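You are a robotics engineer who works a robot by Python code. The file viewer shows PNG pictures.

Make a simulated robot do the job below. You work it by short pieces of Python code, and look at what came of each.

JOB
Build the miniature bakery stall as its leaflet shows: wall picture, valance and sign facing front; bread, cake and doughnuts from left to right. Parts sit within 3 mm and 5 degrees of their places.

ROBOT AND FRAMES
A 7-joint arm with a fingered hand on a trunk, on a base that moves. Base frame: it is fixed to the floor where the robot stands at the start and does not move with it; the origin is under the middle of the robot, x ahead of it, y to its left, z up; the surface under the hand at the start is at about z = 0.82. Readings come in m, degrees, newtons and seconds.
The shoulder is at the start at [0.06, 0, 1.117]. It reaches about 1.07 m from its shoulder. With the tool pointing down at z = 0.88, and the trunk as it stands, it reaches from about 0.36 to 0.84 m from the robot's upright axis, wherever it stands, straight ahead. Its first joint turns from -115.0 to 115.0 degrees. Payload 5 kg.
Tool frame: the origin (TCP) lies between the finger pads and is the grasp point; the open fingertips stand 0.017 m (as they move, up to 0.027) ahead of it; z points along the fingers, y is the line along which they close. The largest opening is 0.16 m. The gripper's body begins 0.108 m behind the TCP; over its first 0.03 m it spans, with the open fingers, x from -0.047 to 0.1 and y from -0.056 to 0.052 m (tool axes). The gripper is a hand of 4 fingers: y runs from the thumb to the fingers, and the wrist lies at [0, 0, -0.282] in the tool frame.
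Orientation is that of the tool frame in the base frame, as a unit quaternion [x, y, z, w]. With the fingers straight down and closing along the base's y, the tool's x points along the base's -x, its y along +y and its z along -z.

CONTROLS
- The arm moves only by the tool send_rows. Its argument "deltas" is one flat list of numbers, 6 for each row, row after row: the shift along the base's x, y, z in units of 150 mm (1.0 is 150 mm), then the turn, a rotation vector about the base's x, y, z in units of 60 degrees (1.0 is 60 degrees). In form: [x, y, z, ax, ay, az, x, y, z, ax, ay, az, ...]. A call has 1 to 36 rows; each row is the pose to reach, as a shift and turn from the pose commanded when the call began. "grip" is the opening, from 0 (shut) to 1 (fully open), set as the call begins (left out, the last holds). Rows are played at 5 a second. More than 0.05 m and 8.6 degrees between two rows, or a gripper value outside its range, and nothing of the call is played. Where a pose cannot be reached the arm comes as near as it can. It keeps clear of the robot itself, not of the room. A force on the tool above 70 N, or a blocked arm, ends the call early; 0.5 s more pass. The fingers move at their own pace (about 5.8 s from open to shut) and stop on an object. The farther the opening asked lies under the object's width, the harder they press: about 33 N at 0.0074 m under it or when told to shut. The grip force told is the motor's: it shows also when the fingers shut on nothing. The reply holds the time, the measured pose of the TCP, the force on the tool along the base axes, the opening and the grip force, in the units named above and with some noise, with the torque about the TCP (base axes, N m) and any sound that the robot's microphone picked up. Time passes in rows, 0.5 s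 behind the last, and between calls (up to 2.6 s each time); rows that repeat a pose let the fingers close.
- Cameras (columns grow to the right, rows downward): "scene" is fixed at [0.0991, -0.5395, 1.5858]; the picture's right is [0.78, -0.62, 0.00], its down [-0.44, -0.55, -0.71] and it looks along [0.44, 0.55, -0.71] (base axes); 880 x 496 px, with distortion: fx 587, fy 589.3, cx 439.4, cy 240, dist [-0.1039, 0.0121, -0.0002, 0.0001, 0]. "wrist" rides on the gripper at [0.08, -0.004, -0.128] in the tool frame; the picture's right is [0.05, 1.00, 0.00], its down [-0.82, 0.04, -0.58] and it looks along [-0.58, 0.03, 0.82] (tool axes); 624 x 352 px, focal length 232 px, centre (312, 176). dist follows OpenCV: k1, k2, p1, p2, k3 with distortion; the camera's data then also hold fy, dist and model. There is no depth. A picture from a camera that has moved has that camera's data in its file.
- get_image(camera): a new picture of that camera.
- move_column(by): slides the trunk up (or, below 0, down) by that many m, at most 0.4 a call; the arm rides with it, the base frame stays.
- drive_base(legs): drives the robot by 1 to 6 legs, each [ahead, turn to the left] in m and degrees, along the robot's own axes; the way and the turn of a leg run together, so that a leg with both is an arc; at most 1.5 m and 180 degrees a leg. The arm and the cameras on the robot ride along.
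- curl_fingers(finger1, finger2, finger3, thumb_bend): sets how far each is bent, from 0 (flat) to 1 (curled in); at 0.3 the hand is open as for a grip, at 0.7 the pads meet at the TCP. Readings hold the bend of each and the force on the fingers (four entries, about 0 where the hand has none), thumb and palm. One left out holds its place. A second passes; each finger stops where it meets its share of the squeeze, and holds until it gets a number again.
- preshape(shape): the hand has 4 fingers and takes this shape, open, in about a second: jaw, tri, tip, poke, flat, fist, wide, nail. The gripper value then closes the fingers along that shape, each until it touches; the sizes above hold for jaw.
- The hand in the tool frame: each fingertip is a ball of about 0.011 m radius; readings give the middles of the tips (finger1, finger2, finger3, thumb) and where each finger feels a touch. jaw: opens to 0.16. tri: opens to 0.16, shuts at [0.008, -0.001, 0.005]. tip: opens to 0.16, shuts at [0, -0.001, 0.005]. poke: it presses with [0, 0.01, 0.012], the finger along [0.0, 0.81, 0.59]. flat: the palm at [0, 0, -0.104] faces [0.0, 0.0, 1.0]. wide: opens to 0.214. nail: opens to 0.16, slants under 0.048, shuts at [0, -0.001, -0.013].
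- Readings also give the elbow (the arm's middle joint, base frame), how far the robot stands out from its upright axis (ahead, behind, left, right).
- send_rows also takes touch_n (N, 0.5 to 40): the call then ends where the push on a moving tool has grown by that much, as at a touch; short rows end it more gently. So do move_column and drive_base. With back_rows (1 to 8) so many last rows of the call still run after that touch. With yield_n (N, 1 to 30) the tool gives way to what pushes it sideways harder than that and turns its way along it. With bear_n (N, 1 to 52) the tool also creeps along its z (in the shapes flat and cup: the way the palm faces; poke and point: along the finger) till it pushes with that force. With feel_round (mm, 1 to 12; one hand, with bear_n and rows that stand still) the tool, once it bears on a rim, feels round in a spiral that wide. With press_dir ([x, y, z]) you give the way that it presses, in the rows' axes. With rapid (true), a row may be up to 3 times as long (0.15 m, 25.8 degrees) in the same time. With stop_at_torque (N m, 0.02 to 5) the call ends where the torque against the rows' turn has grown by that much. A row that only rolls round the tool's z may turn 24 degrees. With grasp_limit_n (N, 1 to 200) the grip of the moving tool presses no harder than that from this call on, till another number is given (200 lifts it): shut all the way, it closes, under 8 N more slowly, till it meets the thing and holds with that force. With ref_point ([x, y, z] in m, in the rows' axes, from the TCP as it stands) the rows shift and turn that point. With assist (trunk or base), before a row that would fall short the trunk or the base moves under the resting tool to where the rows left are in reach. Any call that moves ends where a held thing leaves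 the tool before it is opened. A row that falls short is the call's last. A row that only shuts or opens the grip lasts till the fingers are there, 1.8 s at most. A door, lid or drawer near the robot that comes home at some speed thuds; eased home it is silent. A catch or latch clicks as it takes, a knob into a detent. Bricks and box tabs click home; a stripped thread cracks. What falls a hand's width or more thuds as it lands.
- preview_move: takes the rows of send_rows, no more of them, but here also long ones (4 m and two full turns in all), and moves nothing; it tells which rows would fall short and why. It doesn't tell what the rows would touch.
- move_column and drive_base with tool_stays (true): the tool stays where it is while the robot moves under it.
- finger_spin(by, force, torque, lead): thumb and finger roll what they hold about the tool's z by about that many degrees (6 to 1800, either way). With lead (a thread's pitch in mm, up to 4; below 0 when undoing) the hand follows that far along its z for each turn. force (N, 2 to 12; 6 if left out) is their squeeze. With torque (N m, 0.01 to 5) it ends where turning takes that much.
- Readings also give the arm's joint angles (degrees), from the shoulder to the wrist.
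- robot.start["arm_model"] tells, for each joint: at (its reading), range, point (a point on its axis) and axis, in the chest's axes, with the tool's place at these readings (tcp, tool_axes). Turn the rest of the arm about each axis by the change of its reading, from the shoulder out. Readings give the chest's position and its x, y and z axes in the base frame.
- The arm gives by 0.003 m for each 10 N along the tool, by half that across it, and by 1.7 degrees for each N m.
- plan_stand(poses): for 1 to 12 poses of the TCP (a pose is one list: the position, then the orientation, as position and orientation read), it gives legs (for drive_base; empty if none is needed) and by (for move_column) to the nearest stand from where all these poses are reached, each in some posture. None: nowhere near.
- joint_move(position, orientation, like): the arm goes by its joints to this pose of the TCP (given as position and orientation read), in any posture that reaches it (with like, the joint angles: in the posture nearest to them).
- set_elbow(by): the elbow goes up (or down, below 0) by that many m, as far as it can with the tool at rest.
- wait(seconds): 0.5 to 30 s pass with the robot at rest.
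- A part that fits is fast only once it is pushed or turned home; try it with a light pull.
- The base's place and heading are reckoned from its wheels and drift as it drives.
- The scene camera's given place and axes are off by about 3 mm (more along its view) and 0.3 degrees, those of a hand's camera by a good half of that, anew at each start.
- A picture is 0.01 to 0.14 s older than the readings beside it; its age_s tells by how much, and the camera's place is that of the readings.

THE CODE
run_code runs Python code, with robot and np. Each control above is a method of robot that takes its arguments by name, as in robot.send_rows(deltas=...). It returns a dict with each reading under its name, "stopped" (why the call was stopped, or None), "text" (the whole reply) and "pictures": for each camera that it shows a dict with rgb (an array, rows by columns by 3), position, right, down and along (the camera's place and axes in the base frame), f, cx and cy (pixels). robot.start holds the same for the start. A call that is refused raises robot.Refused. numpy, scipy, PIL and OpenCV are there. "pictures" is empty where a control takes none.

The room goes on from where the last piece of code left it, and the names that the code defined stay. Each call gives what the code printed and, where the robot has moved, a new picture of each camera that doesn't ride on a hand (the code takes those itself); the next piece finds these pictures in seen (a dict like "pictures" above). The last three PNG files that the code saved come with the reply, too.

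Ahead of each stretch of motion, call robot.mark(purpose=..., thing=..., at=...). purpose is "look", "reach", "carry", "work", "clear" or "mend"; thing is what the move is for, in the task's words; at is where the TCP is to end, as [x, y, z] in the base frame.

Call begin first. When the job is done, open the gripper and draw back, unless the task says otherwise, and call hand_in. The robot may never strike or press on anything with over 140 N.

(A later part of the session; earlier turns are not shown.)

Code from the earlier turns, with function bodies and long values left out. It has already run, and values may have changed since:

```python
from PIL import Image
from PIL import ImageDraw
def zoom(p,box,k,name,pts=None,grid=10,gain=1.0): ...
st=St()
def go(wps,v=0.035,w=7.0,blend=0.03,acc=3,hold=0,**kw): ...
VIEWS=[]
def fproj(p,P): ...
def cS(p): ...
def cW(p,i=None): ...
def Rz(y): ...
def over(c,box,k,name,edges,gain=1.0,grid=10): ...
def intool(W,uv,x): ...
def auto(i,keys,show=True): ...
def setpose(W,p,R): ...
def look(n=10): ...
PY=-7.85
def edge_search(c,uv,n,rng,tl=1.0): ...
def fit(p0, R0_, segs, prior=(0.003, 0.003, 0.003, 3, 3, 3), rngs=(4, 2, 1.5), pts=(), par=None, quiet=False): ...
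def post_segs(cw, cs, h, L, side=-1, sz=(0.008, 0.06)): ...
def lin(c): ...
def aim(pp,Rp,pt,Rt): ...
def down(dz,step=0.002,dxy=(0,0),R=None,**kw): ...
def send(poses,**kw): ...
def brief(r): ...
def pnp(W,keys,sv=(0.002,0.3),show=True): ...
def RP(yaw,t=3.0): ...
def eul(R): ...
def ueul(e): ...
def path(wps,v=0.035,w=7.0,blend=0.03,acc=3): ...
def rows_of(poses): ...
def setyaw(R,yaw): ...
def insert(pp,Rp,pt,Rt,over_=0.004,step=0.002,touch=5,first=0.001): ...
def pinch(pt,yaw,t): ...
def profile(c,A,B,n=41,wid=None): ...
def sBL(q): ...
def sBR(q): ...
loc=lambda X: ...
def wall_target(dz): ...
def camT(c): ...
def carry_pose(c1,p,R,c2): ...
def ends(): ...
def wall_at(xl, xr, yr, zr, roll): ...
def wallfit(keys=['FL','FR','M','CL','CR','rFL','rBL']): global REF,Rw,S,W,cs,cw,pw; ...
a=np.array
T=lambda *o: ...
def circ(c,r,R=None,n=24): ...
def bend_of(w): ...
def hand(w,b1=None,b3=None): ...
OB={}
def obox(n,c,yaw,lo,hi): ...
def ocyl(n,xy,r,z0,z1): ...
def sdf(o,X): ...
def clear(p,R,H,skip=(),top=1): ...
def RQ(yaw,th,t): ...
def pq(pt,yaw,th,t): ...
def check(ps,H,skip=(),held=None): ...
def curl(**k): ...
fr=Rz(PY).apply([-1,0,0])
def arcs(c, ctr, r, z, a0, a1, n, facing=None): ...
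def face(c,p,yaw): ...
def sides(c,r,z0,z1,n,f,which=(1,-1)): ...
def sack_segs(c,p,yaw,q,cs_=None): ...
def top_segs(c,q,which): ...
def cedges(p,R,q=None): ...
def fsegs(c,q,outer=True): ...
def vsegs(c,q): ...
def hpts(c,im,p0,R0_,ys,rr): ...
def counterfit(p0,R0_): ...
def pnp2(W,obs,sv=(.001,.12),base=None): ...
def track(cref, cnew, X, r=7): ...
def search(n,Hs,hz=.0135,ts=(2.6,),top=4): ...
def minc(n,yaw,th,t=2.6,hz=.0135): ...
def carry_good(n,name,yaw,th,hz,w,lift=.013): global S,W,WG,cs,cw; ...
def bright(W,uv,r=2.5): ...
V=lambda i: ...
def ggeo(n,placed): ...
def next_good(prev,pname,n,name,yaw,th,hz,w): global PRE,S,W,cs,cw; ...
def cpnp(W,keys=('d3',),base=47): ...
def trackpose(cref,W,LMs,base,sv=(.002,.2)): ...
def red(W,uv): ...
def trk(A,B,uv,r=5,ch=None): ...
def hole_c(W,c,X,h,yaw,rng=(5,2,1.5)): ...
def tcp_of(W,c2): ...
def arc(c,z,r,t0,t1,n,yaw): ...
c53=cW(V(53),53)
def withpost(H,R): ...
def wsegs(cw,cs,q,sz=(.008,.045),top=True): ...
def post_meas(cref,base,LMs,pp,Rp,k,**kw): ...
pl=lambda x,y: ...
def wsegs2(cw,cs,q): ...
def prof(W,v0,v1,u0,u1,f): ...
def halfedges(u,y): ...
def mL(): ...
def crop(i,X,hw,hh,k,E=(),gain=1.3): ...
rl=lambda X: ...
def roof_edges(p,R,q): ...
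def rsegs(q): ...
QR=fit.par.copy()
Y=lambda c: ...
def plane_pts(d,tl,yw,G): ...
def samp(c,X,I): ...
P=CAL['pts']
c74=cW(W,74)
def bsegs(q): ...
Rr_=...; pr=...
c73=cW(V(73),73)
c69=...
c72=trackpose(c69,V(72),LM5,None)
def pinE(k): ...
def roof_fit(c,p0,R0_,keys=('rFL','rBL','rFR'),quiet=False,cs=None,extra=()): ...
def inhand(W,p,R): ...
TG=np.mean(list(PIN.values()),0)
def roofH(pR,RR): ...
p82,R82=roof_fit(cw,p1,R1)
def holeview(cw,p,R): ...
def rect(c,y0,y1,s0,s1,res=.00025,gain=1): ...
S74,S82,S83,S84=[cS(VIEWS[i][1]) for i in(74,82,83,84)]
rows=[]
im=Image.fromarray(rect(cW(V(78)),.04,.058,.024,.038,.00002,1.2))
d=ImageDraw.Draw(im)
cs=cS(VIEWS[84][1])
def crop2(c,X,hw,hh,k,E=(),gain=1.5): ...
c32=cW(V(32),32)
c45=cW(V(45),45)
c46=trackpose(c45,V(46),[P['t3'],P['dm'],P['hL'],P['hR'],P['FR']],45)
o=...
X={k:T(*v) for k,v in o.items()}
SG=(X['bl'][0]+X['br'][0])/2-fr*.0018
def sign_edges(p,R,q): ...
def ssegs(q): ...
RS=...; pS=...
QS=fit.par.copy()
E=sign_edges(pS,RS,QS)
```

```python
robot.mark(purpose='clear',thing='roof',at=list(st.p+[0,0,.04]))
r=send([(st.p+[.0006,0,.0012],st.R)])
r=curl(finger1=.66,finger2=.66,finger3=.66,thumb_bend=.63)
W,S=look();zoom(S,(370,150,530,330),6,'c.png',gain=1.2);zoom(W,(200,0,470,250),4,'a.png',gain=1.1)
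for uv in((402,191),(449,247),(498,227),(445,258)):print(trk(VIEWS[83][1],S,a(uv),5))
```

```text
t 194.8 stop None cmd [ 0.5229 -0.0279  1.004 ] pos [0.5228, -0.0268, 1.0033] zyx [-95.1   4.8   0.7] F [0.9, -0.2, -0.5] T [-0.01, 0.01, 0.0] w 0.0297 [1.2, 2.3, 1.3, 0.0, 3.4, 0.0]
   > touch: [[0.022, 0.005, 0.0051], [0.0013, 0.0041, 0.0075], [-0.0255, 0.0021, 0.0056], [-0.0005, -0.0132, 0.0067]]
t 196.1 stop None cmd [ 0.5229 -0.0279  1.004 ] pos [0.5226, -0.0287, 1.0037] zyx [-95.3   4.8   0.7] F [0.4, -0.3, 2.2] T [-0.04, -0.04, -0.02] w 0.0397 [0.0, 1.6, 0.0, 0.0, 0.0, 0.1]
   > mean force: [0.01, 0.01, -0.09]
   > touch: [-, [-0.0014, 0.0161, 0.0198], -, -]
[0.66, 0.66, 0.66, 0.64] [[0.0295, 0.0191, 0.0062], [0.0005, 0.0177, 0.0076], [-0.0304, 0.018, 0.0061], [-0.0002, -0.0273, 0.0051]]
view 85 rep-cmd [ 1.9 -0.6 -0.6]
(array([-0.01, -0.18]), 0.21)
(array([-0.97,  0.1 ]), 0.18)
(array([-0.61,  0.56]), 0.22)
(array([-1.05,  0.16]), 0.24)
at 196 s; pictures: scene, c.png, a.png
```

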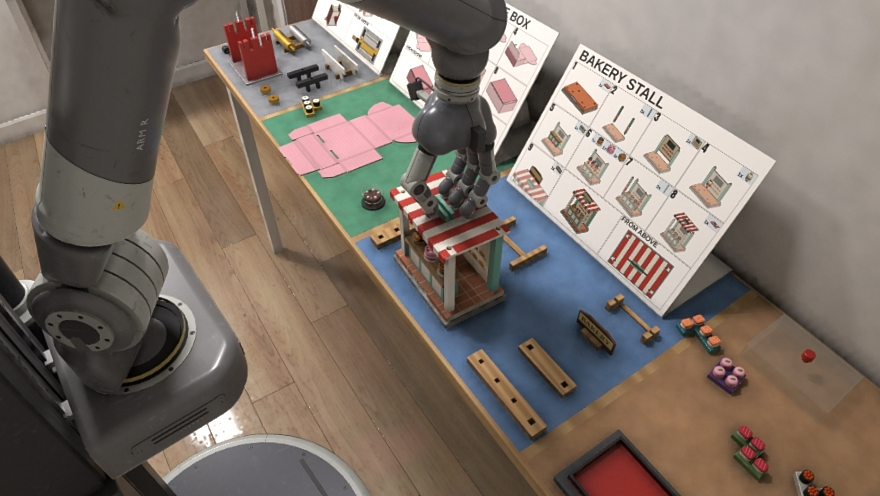

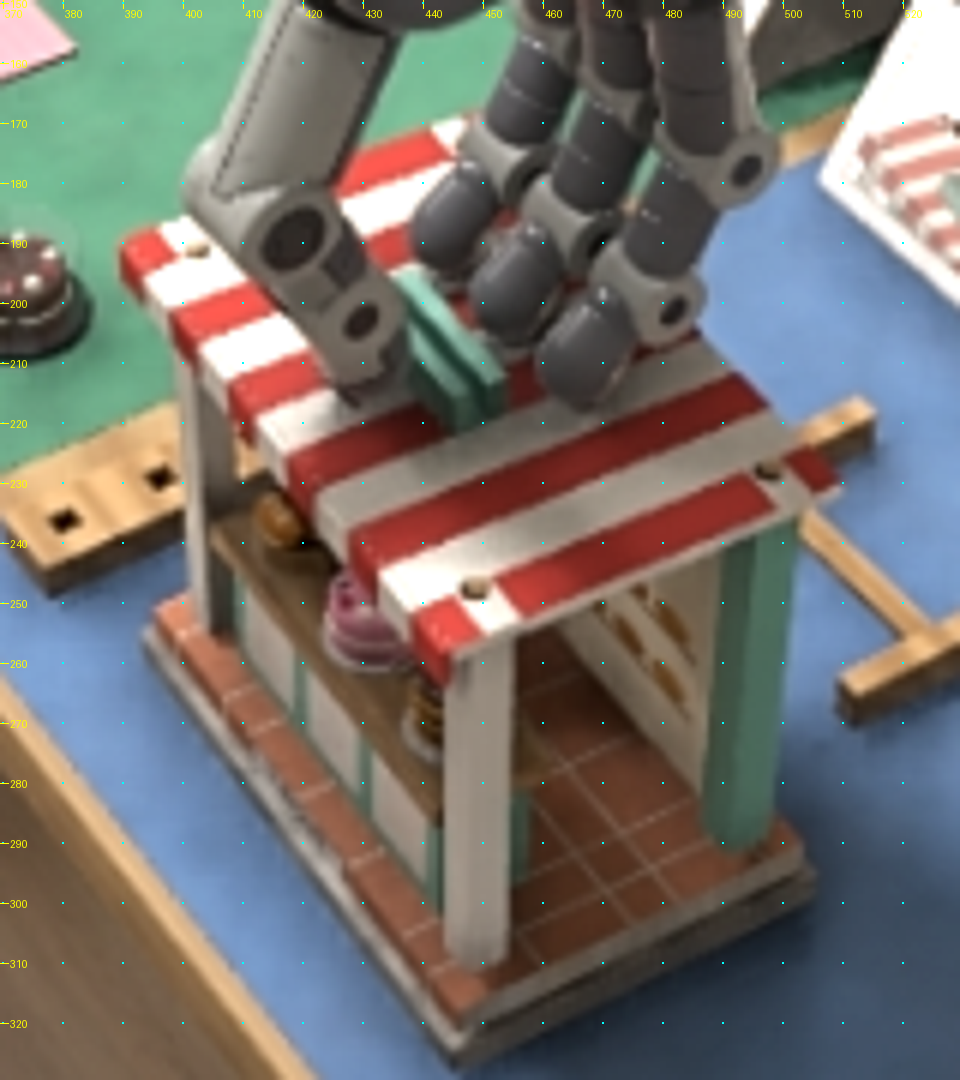

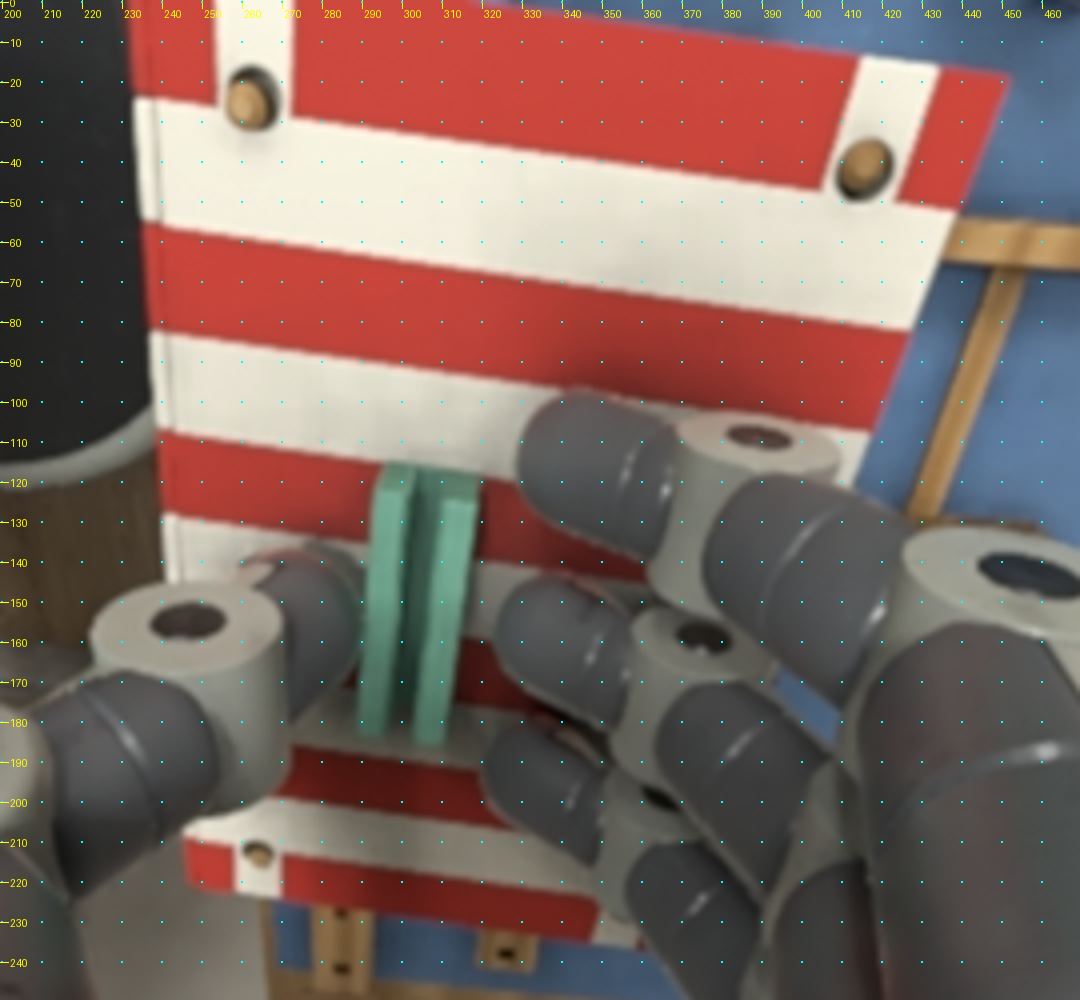

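```python
RT=np.r_[TG[:2],.9825];obox('roof',RT,PY,(-.058,-.086,-.014),(.058,.086,0));obox('block',RT,PY,(-.020,-.024,0),(-.004,.024,.014))
obox('sign',pS,-5.4,(-.002,-.04,0),(.002,.04,.036));obox('sholder',pS,-5.4,(-.012,-.02,0),(.012,.02,.008));obox('wholder',(.70,-.28,.822),-5.3,(-.016,-.06,0),(.016,.06,.02))
gR=RP(-95.4,6);gp=pS+[0,0,.026]-gR.apply([0,-.003,.0055])
ps=path([(st.p+[.002,0,.035],st.R,.018),((.565,-.16,1.035),RP(-95.4,0),.05),(gp+[0,0,.11],gR,.05),(gp+[0,0,.03],gR)],v=.03)
print([clear(p,R,hand(.022)) for p,R in ps]);c_,ok=check(ps,hand(.022),skip=('roof','block'));assert ok and c_>5
robot.mark(purpose='reach',thing='sign',at=list(gp))
r=send(ps);print(r['fingertips'])
W,S=look();cw=cW(W);cs=cS(S);E=sign_edges(pS,RS,QS)
over(cw,(230,60,400,220),6,'a.png',E,gain=1.4);over(cs,(370,150,640,370),4,'c.png',E+roof_edges(RT,Rz(PY),QR),gain=1.2)
for uv in((402,191),(449,247),(498,227),(445,258)):print(trk(VIEWS[83][1],S,a(uv),5))
```

```text
[[(3.5, 'block', 'th2')], [(16.5, 'block', 'th2')], [(27.4, 'block', 'th2')], [(29.6, 'block', 'th2')], [(34.3, 'BR', 'f22')], [(34.8, 'BR', 'f12')], [(33.8, 'roof', 'f12')], [(41.5, 'roof', 'f12')], [(59.2, 'roof', 'f12')], [(82.5, 'roof', 'f12')], [(104.9, 'sign', 'f22')], [(82.5, 'sign', 'th2')], [(54.0, 'sign', 'th2')], [(33.0, 'sign', 'th2')], [(20.0, 'sign', 'th2')], [(14.2, 'sign', 'th2')]]
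rows 16 least clearance (14.2, 'sign', 'th2', 15) reach True
t 199.8 stop None cmd [ 0.6321 -0.2743  0.8848] pos [0.6324, -0.2744, 0.8835] zyx [-95.5  -5.8  -0.4] F [0.3, -0.2, -0.1] T [0.0, 0.02, -0.02] w 0.0397 [0.0, 0.0, 0.1, 0.0, 0.0, 0.0]
[[0.0295, 0.0191, 0.0062], [0.0005, 0.0177, 0.0076], [-0.0304, 0.018, 0.0061], [-0.0002, -0.0273, 0.0051]]
view 86 rep-cmd [ 0.1  0.3 -1.2]
(array([ 0.59, -0.43]), 0.21)
(array([-0.45,  0.04]), 0.37)
(array([-0.08,  0.39]), 0.26)
(array([-0.6 , -0.04]), 0.26)
at 200 s; pictures: scene, a.png, c.png
```

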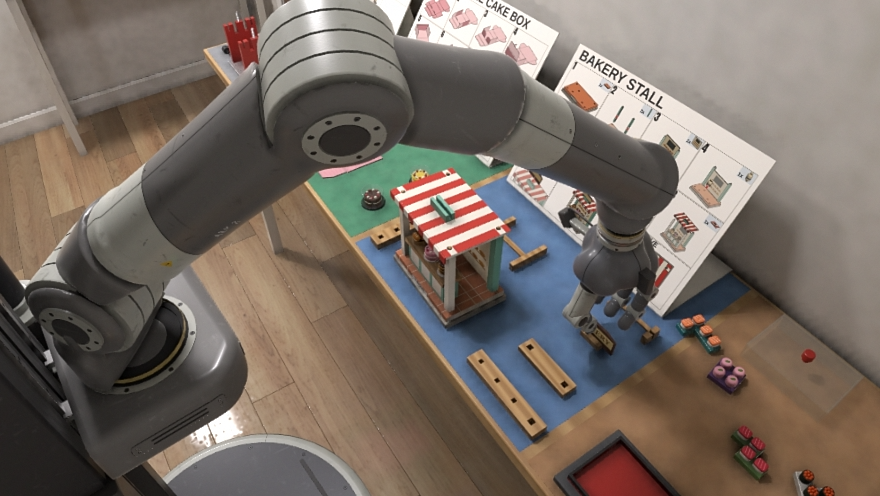

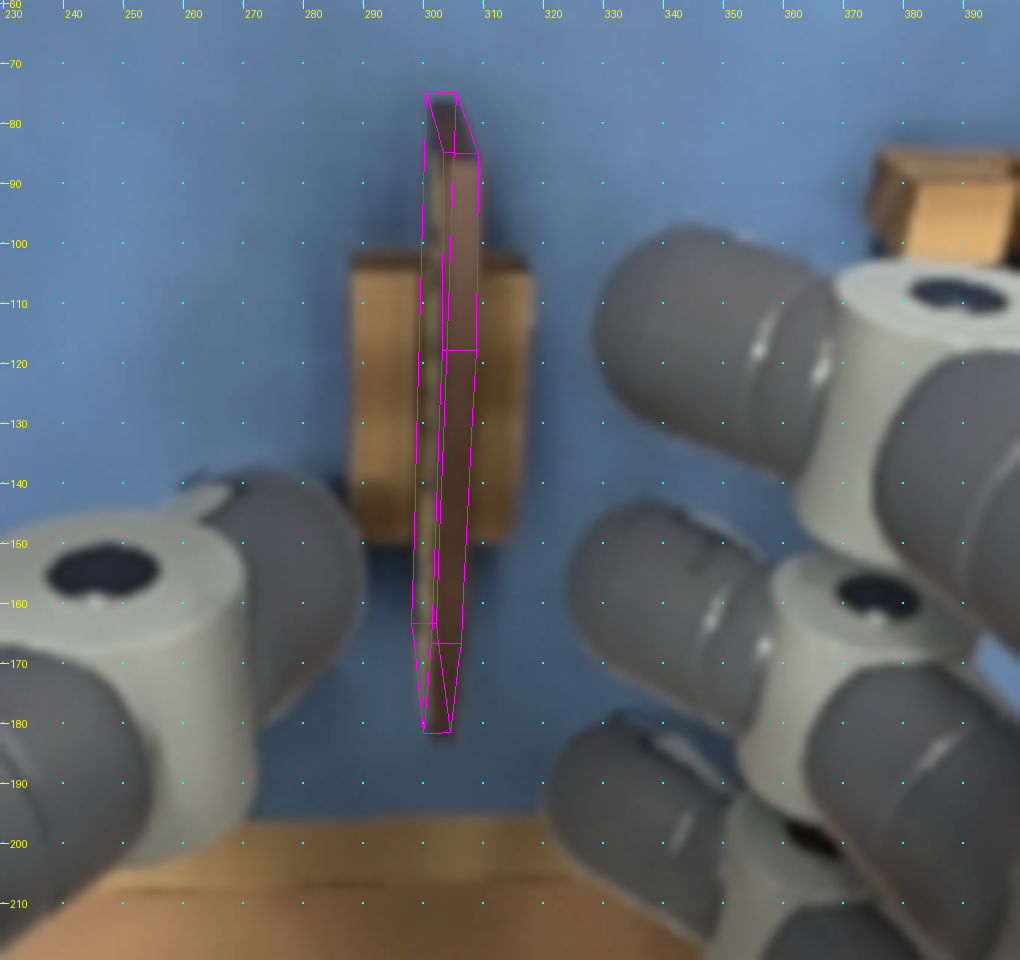

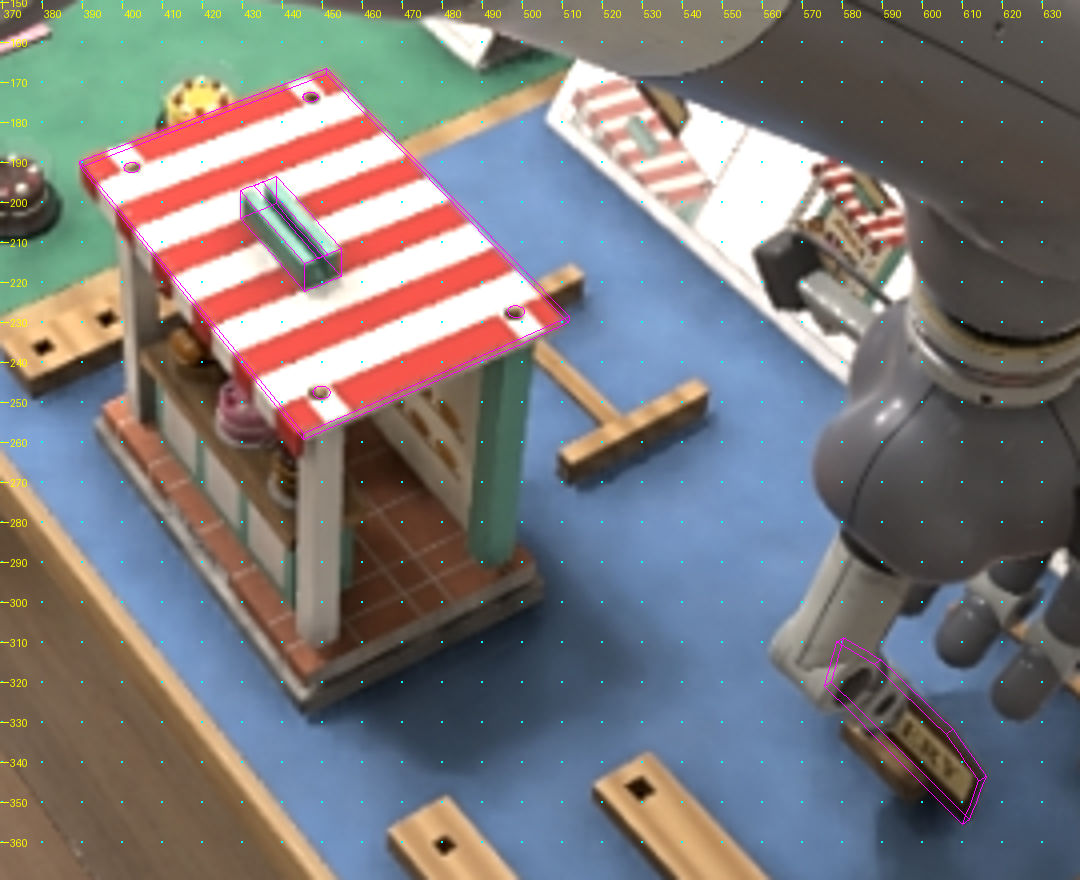

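```python
r=go([(gp+[0,-.0005,.0005],gR)],v=.014,acc=2,grasp_limit_n=15)
PRE,_=look()
r=curl(finger1=.73,finger2=.73,finger3=.73,thumb_bend=.73)
W,S=look();cw=cW(W)
Image.fromarray(np.hstack([over(cW(PRE),(265,80,360,225),7,None,E,gain=1.4),over(cw,(265,80,360,225),7,None,E,gain=1.4)])).save('a.png')
```

```text
t 201.0 stop None cmd [ 0.6321 -0.2748  0.8553] pos [0.6331, -0.2737, 0.8532] zyx [-95.5  -5.8  -0.4] F [-0.4, -0.2, 0.4] T [0.02, 0.0, -0.01] w 0.0397 [0.1, 0.0, 0.0, 0.0, 0.0, 0.0]
view 87 rep-cmd [ 2.6  1.  -2. ]
t 202.3 stop None cmd [ 0.6321 -0.2748  0.8553] pos [0.6314, -0.2733, 0.8544] zyx [-95.4  -6.   -0.4] F [-0.3, 0.0, 0.7] T [-0.01, 0.01, -0.01] w 0.0225 [4.0, 4.4, 4.6, 0.0, 13.9, 0.0]
   > mean force: [-0.7, 0.09, 0.33]
   > touch: [[0.0304, -0.0011, 0.0032], [0.0001, -0.0002, 0.0032], [-0.0303, -0.0012, 0.0029], [-0.0001, -0.0039, 0.0045]]
[0.72, 0.72, 0.72, 0.69] [[0.0299, 0.0078, 0.0033], [0.0, 0.007, 0.0035], [-0.0295, 0.0071, 0.0029], [-0.0004, -0.0152, 0.0047]]
view 88 rep-cmd [ 2.1  1.  -1.7]
at 202 s; pictures: scene, a.png
```

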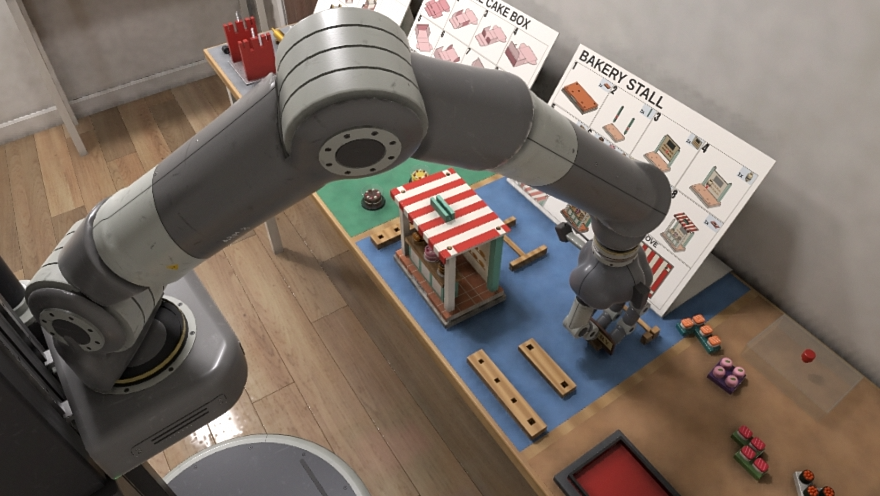

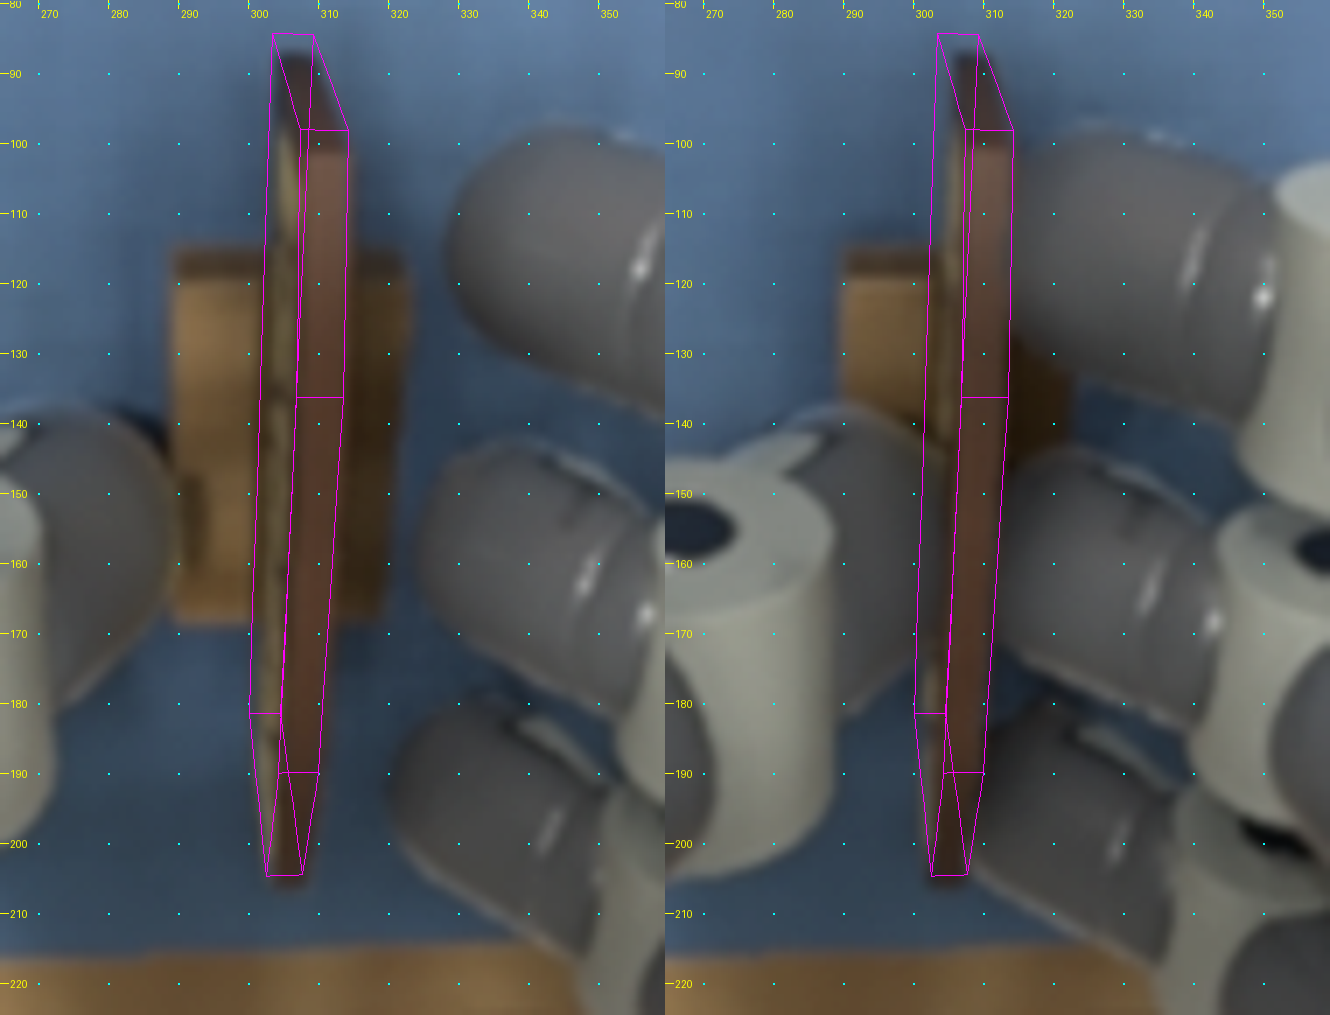

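```python
for k in('sign',):OB.pop(k)
gpt=a([0,-.0026,.004]);g0=st.p+st.R.apply(gpt)
SL=RT+Rz(PY).apply([-.012,0,.014])+[.0003,0,0]
hR=RP(-90+PY-.4,-3.5);hp=SL+[0,0,.008+.0265]-hR.apply(gpt)
R1=RP(-95.4,3);R2=RP(-96,-3.5)
wps=[(g0+[0,0,.022]-R1.apply(gpt),R1,.008),(g0+[-.01,.02,.15]-R2.apply(gpt),R2,.05),((.565,-.15,1.06),hR,.05),(hp+[0,0,.022],hR,.018),(hp,hR)]
ps=path(wps,v=.03)
H=hand(.003);C=a([gpt+[x,0,z] for x in np.linspace(-.04,.04,17) for z in(.026,.01)]);HS=(np.vstack([H[0],C]),np.r_[H[1],[.002]*len(C)],H[2]+['sign']*len(C))
c_,ok=check(ps,HS,skip=('sholder','table'));print([clear(p,R,HS,skip=('sholder','table')) for p,R in ps]);assert ok and c_>4
robot.mark(purpose='carry',thing='sign',at=list(hp-[0,0,.018]))
r=send(ps+[ps[-1]]);print(r['fingertips'])
W,S=look();cw=cW(W);cs=cS(S);pS2=SL+[0,0,.008];E=sign_edges(pS2,Rz(PY-.4),QS);ER=roof_edges(RT,Rz(PY),QR)
over(cw,(0,0,624,352),2,'b.png',E+ER,gain=1.1,grid=50);zoom(cw,(250,70,380,230),7,'a.png',gain=1.4);over(cs,(380,150,520,270),8,'c.png',E,gain=1.2)
```

```text
rows 17 least clearance (6.5, 'block', 'sign', 16) reach True
[[(26.7, 'wholder', 'f12')], [(37.4, 'wholder', 'f12')], [(55.4, 'wholder', 'f12')], [(80.0, 'wholder', 'sign')], [(104.6, 'wholder', 'sign')], [(99.8, 'roof', 'sign')], [(80.8, 'roof', 'sign')], [(57.3, 'roof', 'sign')], [(38.4, 'roof', 'sign')], [(35.1, 'roof', 'sign')], [(39.7, 'BR', 'sign')], [(42.7, 'BR', 'sign')], [(35.2, 'block', 'sign')], [(29.6, 'block', 'sign')], [(26.4, 'block', 'sign')], [(14.0, 'block', 'sign')], [(6.5, 'block', 'sign')]]
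t 206.3 stop None cmd [ 0.5201 -0.0289  1.0348] pos [0.5195, -0.0285, 1.0341] zyx [-98.3   3.3   0.5] F [0.7, 0.4, -0.4] T [0.01, 0.03, 0.01] w 0.0225 [4.5, 4.0, 4.3, 0.0, 13.0, 0.0]
   > touch: [[0.0301, -0.0014, 0.0034], [0.0, -0.0017, 0.0035], [-0.0299, -0.0006, 0.0039], [0.0007, -0.0055, 0.0036]]
[[0.0299, 0.0076, 0.0033], [0.0, 0.007, 0.0035], [-0.0295, 0.0071, 0.0029], [-0.0001, -0.0149, 0.0059]]
view 89 rep-cmd [ 1.   0.9 -1.4]
at 206 s; pictures: scene, b.png, a.png, c.png
```

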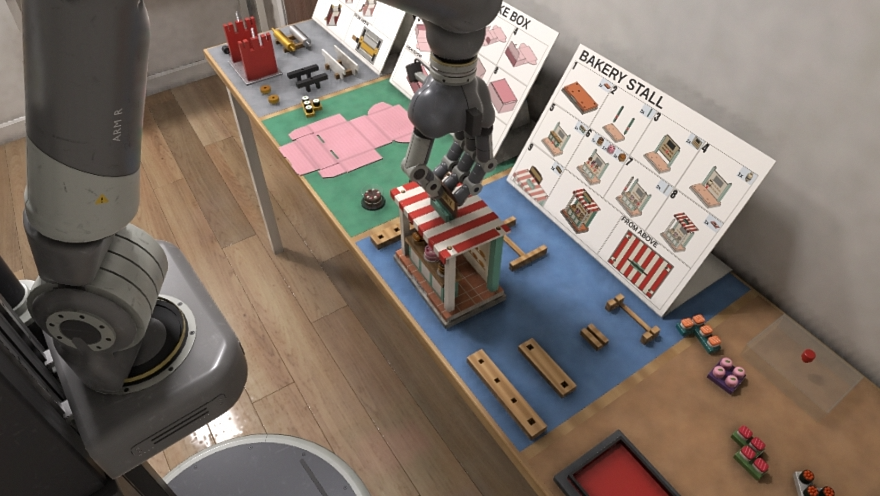

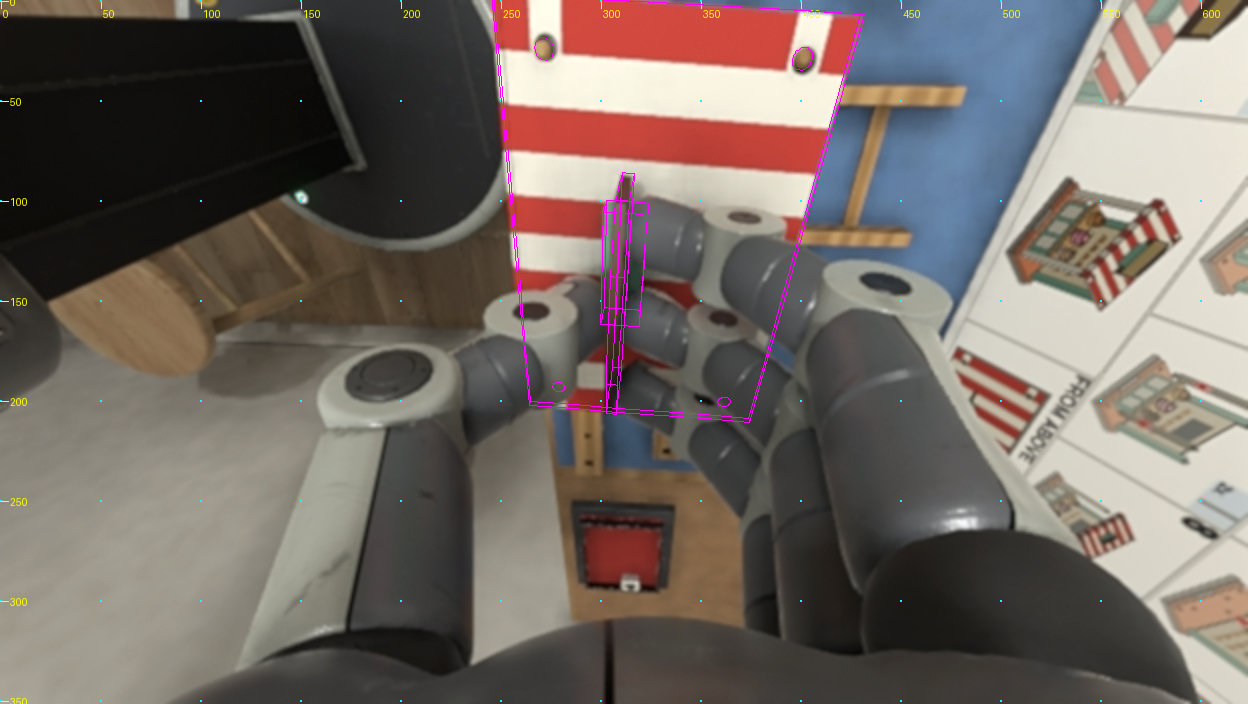

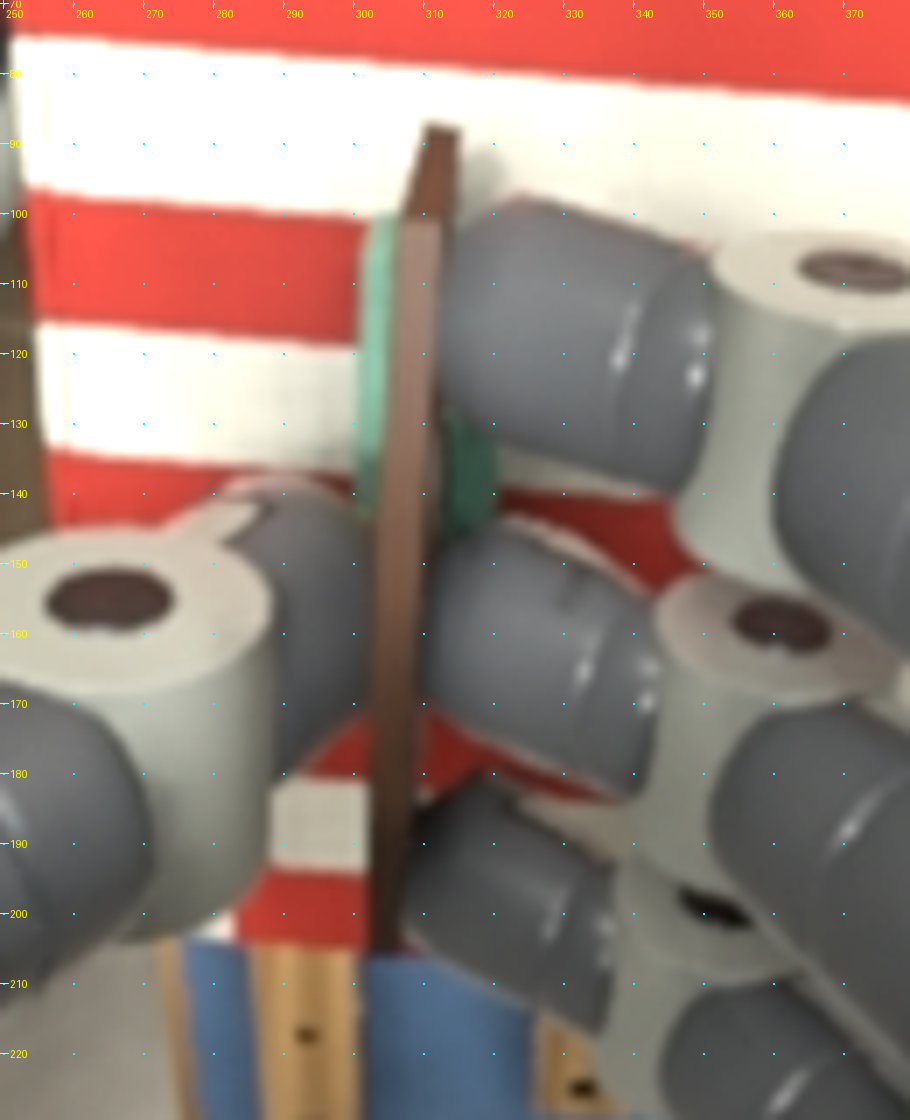

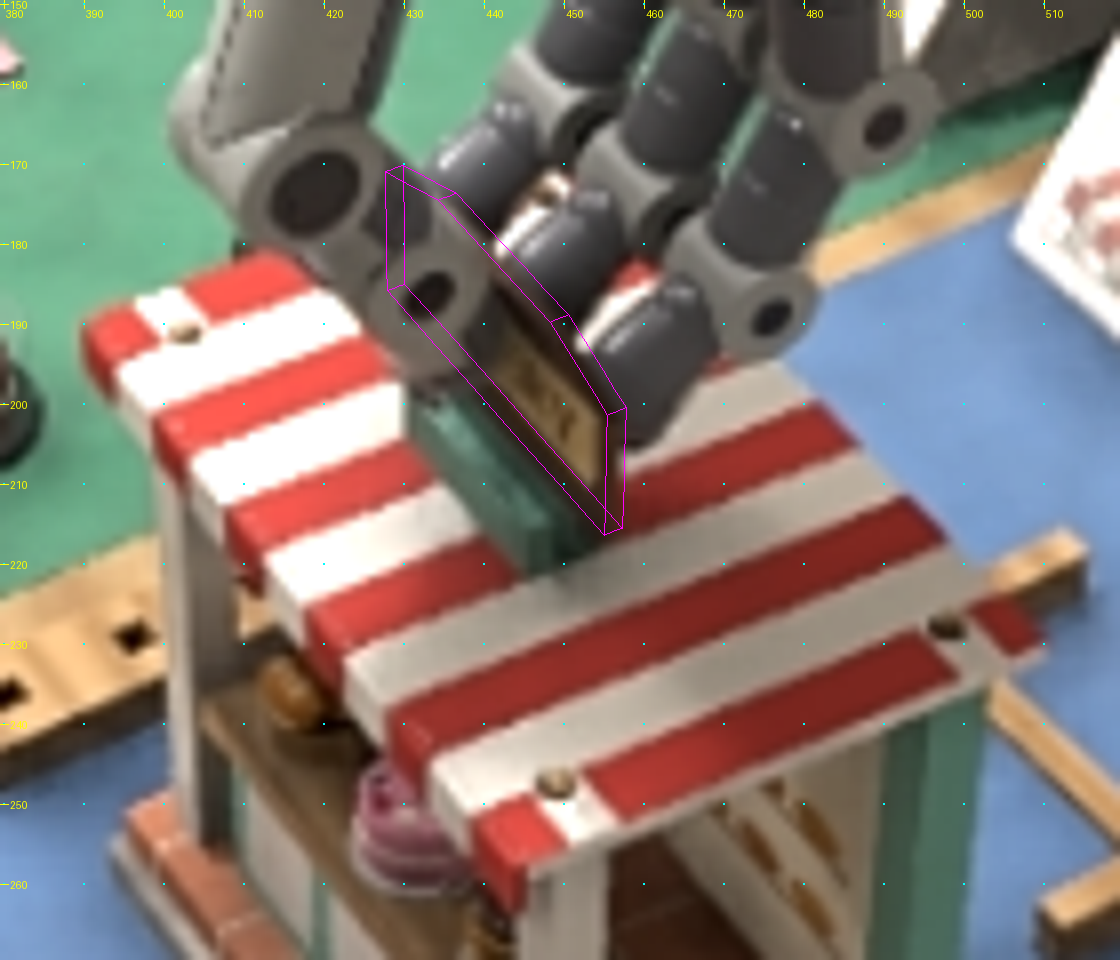

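```python
def roof_fit2(c,p,R,quiet=False):
    sg=lambda q:[(c,(-q[0],.0,0),(-q[0],.08,0),16),(c,(q[0],.02,0),(q[0],.08,0),12),(c,(.02,.086,0),(.05,.086,0),6),(c,(-.035,-.086,0),(-.022,-.086,0),4)]+\
        [(c,(-.05,-.086+.172/11*j,0),(x1,-.086+.172/11*j,0),8) for j,x1 in((9,.05),(8,.05),(7,-.025),(6,-.025))]+[(c,(-.03,-.086+.172/11*10,0),(.03,-.086+.172/11*10,0),8)]+\
        [(c,(s*.0419+t*q[1],.078,0),(s*.0419+t*q[1],.083,0),4) for s in(-1,1) for t in(-1,1)]
    return fit(p,R,sg,prior=(.003,.003,.002,.3,.3,1),par=[(.0582,.0003),(.0052,.0005)],rngs=(2.5,1.5,1.2),quiet=quiet)
def sign_fit(c,p,R,cs=None):
    def sg(q):
        t,l,h1,h2,l2=q[0],.04,.030,.036,.02;o=[(c,(-t*.6,l,0),(t*.6,l,0),3),(c,(-t*.6,l,h1),(t*.6,l,h1),3),(c,(-t*.6,-l,h1),(t*.6,-l,h1),3)]
        for s in(-t,t):o+=[(c,(s,l,.002),(s,l,.02 if s<0 else .006),6 if s<0 else 2),(c,(s,-l*.93,h1+.001),(s,-l2,h2),5 if s<0 else 1),(c,(s,-l2,h2),(s,-.006,h2),6)]
        o+=[(c,(-t,l*.95,h1),(-t,l2,h2),10),(c,(t,l*.95,h1),(t,l2,h2),10)]
        return o
    return fit(p,R,sg,prior=(.003,.003,.002,1,5,2),par=[(.0016,.0002)],rngs=(2,1.3,1.1))
pR,RR=roof_fit2(cw,RT,Rz(PY));ps_,Rs_=sign_fit(cw,pS2+[0,-.001,.001],Rz(PY-.4))
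def rel(pR,RR,p,R):return RR.inv().apply(p-pR)-[-.012,0,.014],(RR.inv()*R).as_euler('xyz',degrees=True)
o,e=rel(pR,RR,ps_,Rs_);print(o*1e3,e)
QS[:]=[.0016,.04,.03,.036,.02]
E=sign_edges(ps_,Rs_,QS)+roof_edges(pR,RR,QR);over(cw,(240,0,440,230),5,'a.png',E,gain=1.2);over(cs,(380,150,520,270),8,'c.png',E,gain=1.5)
zoom(V(85),(280,108,330,192),13,'b.png',gain=1.4,grid=5)
```

```text
fit p [ 0.5279 -0.0298  0.9835] +- [0.11 0.07 0.28] rot xyz [ 1.23  3.23 -9.34] +- [0.19 0.33 0.08] par [0.0573 0.0051]
 res [(16, 0.22, 0.32), (12, 0.37, 0.42), (6, 0.48, 0.42), (4, -0.19, 0.3), (8, -0.45, 0.2), (8, 0.07, 0.12), (8, -0.12, 0.1), (8, 0.46, 0.14), (8, -0.13, 0.27), (3, -0.89, 0.0), (3, -0.18, 0.01), (4, -0.19, 0.05), (4, -0.53, 0.04)]
fit p [ 0.5172 -0.029   1.0059] +- [0.22 0.47 1.91] rot xyz [-0.59 -0.96 -7.97] +- [0.34 0.23 0.11] par [0.0019]
 res [(3, 0.0, 0.08), (3, 0.02, 0.21), 0, (6, 0.08, 0.09), (5, 0.14, 0.43), (6, 0.12, 0.15), (2, -0.05, 0.0), (1, 0.14, 0.0), (3, -0.43, 0.32), (10, 0.04, 0.29), (10, -0.02, 0.19)]
[-0.0621 -0.6616  7.7366] [-1.2228 -4.401   1.3853]
at 206 s; pictures: a.png, c.png, b.png
```

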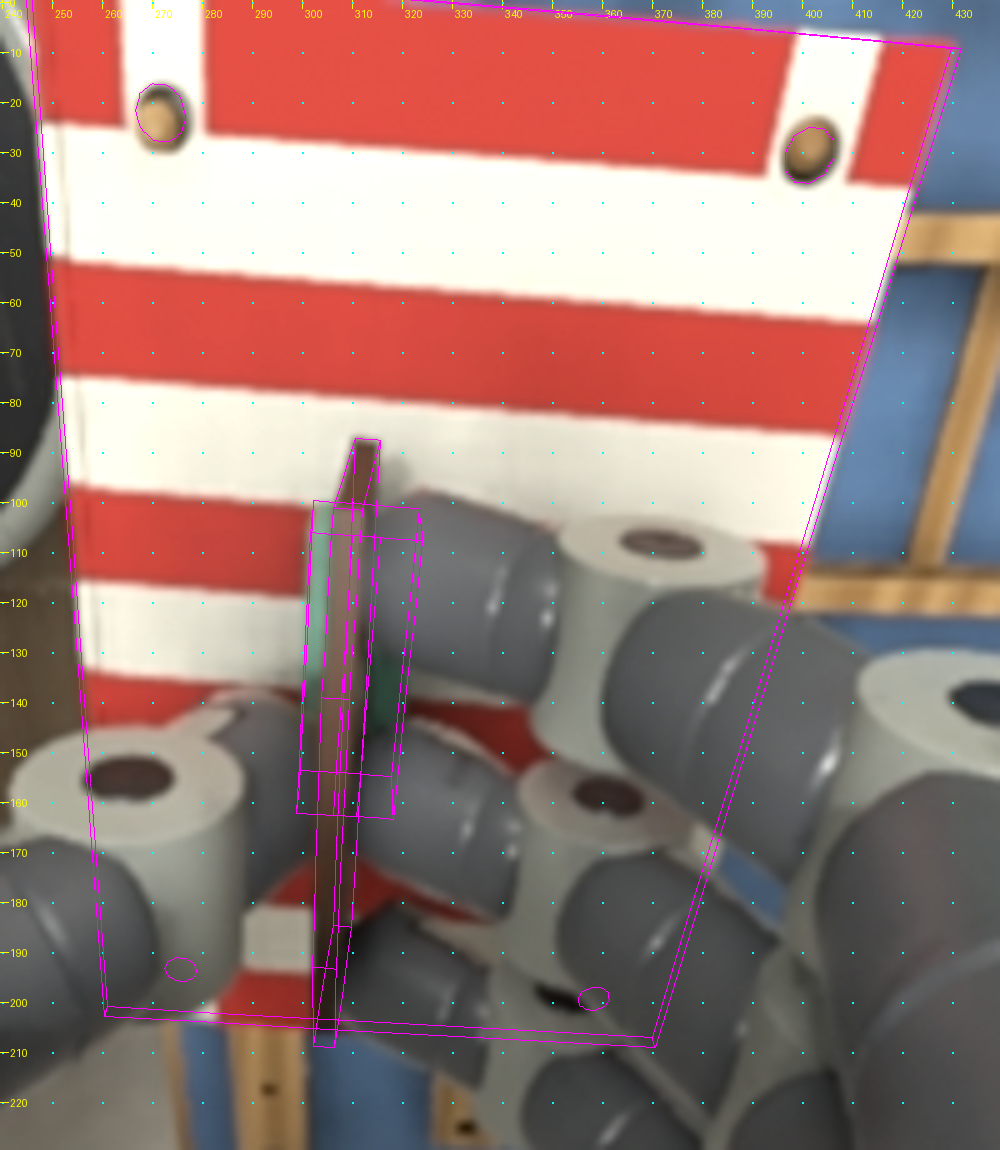

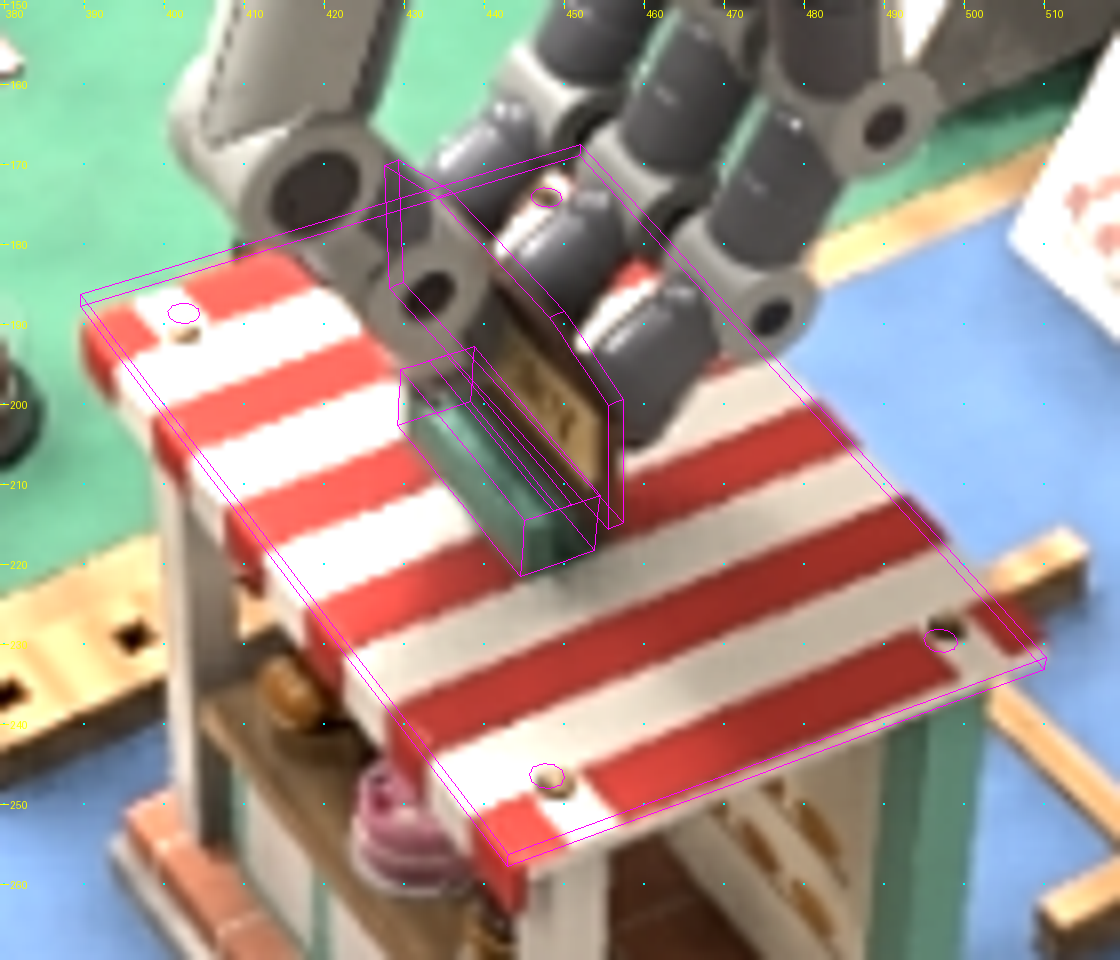

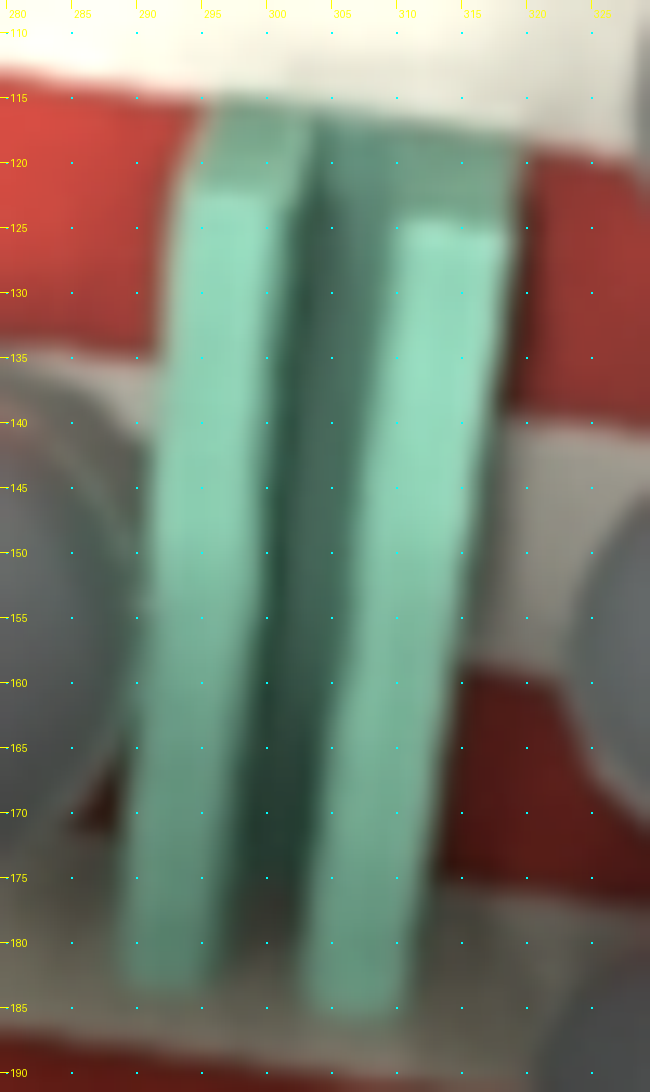

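```python
def roof_fit2(c,p,R,quiet=False):
    sg=lambda q:[(c,(-q[0],.0,0),(-q[0],.08,0),16),(c,(q[0],.02,0),(q[0],.08,0),12),(c,(.02,.086,0),(.05,.086,0),6),(c,(-.035,-.086,0),(-.022,-.086,0),4)]+\
        [(c,(-.05,-.086+.172/11*j,0),(x1,-.086+.172/11*j,0),4) for j,x1 in((9,.05),(8,.05),(7,-.025),(6,-.025))]+[(c,(-.03,-.086+.172/11*10,0),(.03,-.086+.172/11*10,0),4)]+\
        [(c,(s*.0419+t*q[1],.078,0),(s*.0419+t*q[1],.083,0),4) for s in(-1,1) for t in(-1,1)]+[(c,(-.02,-.005,.014),(-.02,.022,.014),8)]
    return fit(p,R,sg,prior=(.003,.003,.001,.01,.01,.3),par=[(.0584,.0002),(.0048,.0005)],rngs=(2,1.5,1.2),quiet=quiet)
pR,RR=roof_fit2(cw,RT,Rz(PY-.4));o,e=rel(pR,RR,ps_,Rs_);print(o*1e3,e)
S86=cS(VIEWS[86][1])
def roof_scene(s,z=.9828):
    sg=lambda q:[(s,(-.05,-.086+.172/11*j,0),(.05,-.086+.172/11*j,0),14) for j in(2,3,8,9)]+[(s,(-.03,.086,0),(.03,.086,0),14),(s,(-.03,-.086,0),(.03,-.086,0),14),(s,(q[0],-.083,0),(q[0],.083,0),33)]+[(s,(x*.0419+t*.0048,y*.078,0),(x*.0419+t*.0048,y*.084,0),3) for x in(-1,1) for y in(-1,1) for t in(-1,1)]
    return fit(np.r_[TG[:2],z],Rz(PY),sg,prior=(.003,.003,1e-5,.01,.01,1),par=[(.0584,.0005)],rngs=(1.5,1.2))
pq_,Rq_=roof_scene(S86);print((pq_-TG)*1e3)
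E=sign_edges(ps_,Rs_,QS)+roof_edges(pR,RR,QR);over(cw,(240,0,440,230),5,'a.png',E,gain=1.2)
```

```text
fit p [ 0.5287 -0.0301  0.9835] +- [0.07 0.05 0.15] rot xyz [ 0.    0.   -8.57] +- [0.01 0.01 0.06] par [0.0587 0.0051]
 res [(15, -0.0, 0.28), (1, 0.1, 0.0), (6, -0.09, 0.34), (4, 0.04, 0.09), (4, -0.3, 0.11), (4, 0.17, 0.11), (4, -0.25, 0.1), (4, 0.18, 0.06), (4, 0.14, 0.07), (3, -0.06, 0.04), (4, 0.03, 0.04), (4, 0.01, 0.02), (4, -0.08, 0.01), (8, -0.08, 0.29)]
[ 0.4505 -0.5986  8.3254] [-0.4474 -1.0289  0.6078]
fit p [ 0.5284 -0.0304  0.9828] +- [0.13 0.08 0.01] rot xyz [ 0.   -0.   -8.62] +- [0.01 0.01 0.07] par [0.0558]
 res [(14, -0.01, 0.06), (14, 0.01, 0.05), (14, -0.01, 0.09), (14, -0.06, 0.07), (12, 0.12, 0.22), (8, 0.01, 0.06), (32, 0.03, 0.2), (3, -0.15, 0.04), (3, 0.14, 0.05), (3, 0.13, 0.04), (3, -0.12, 0.08), (3, -0.14, 0.08), (3, 0.18, 0.02), (3, 0.08, 0.02), (3, -0.27, 0.15)]
[-0.5109 -0.2767 -1.7   ]
at 206 s; pictures: a.png
```

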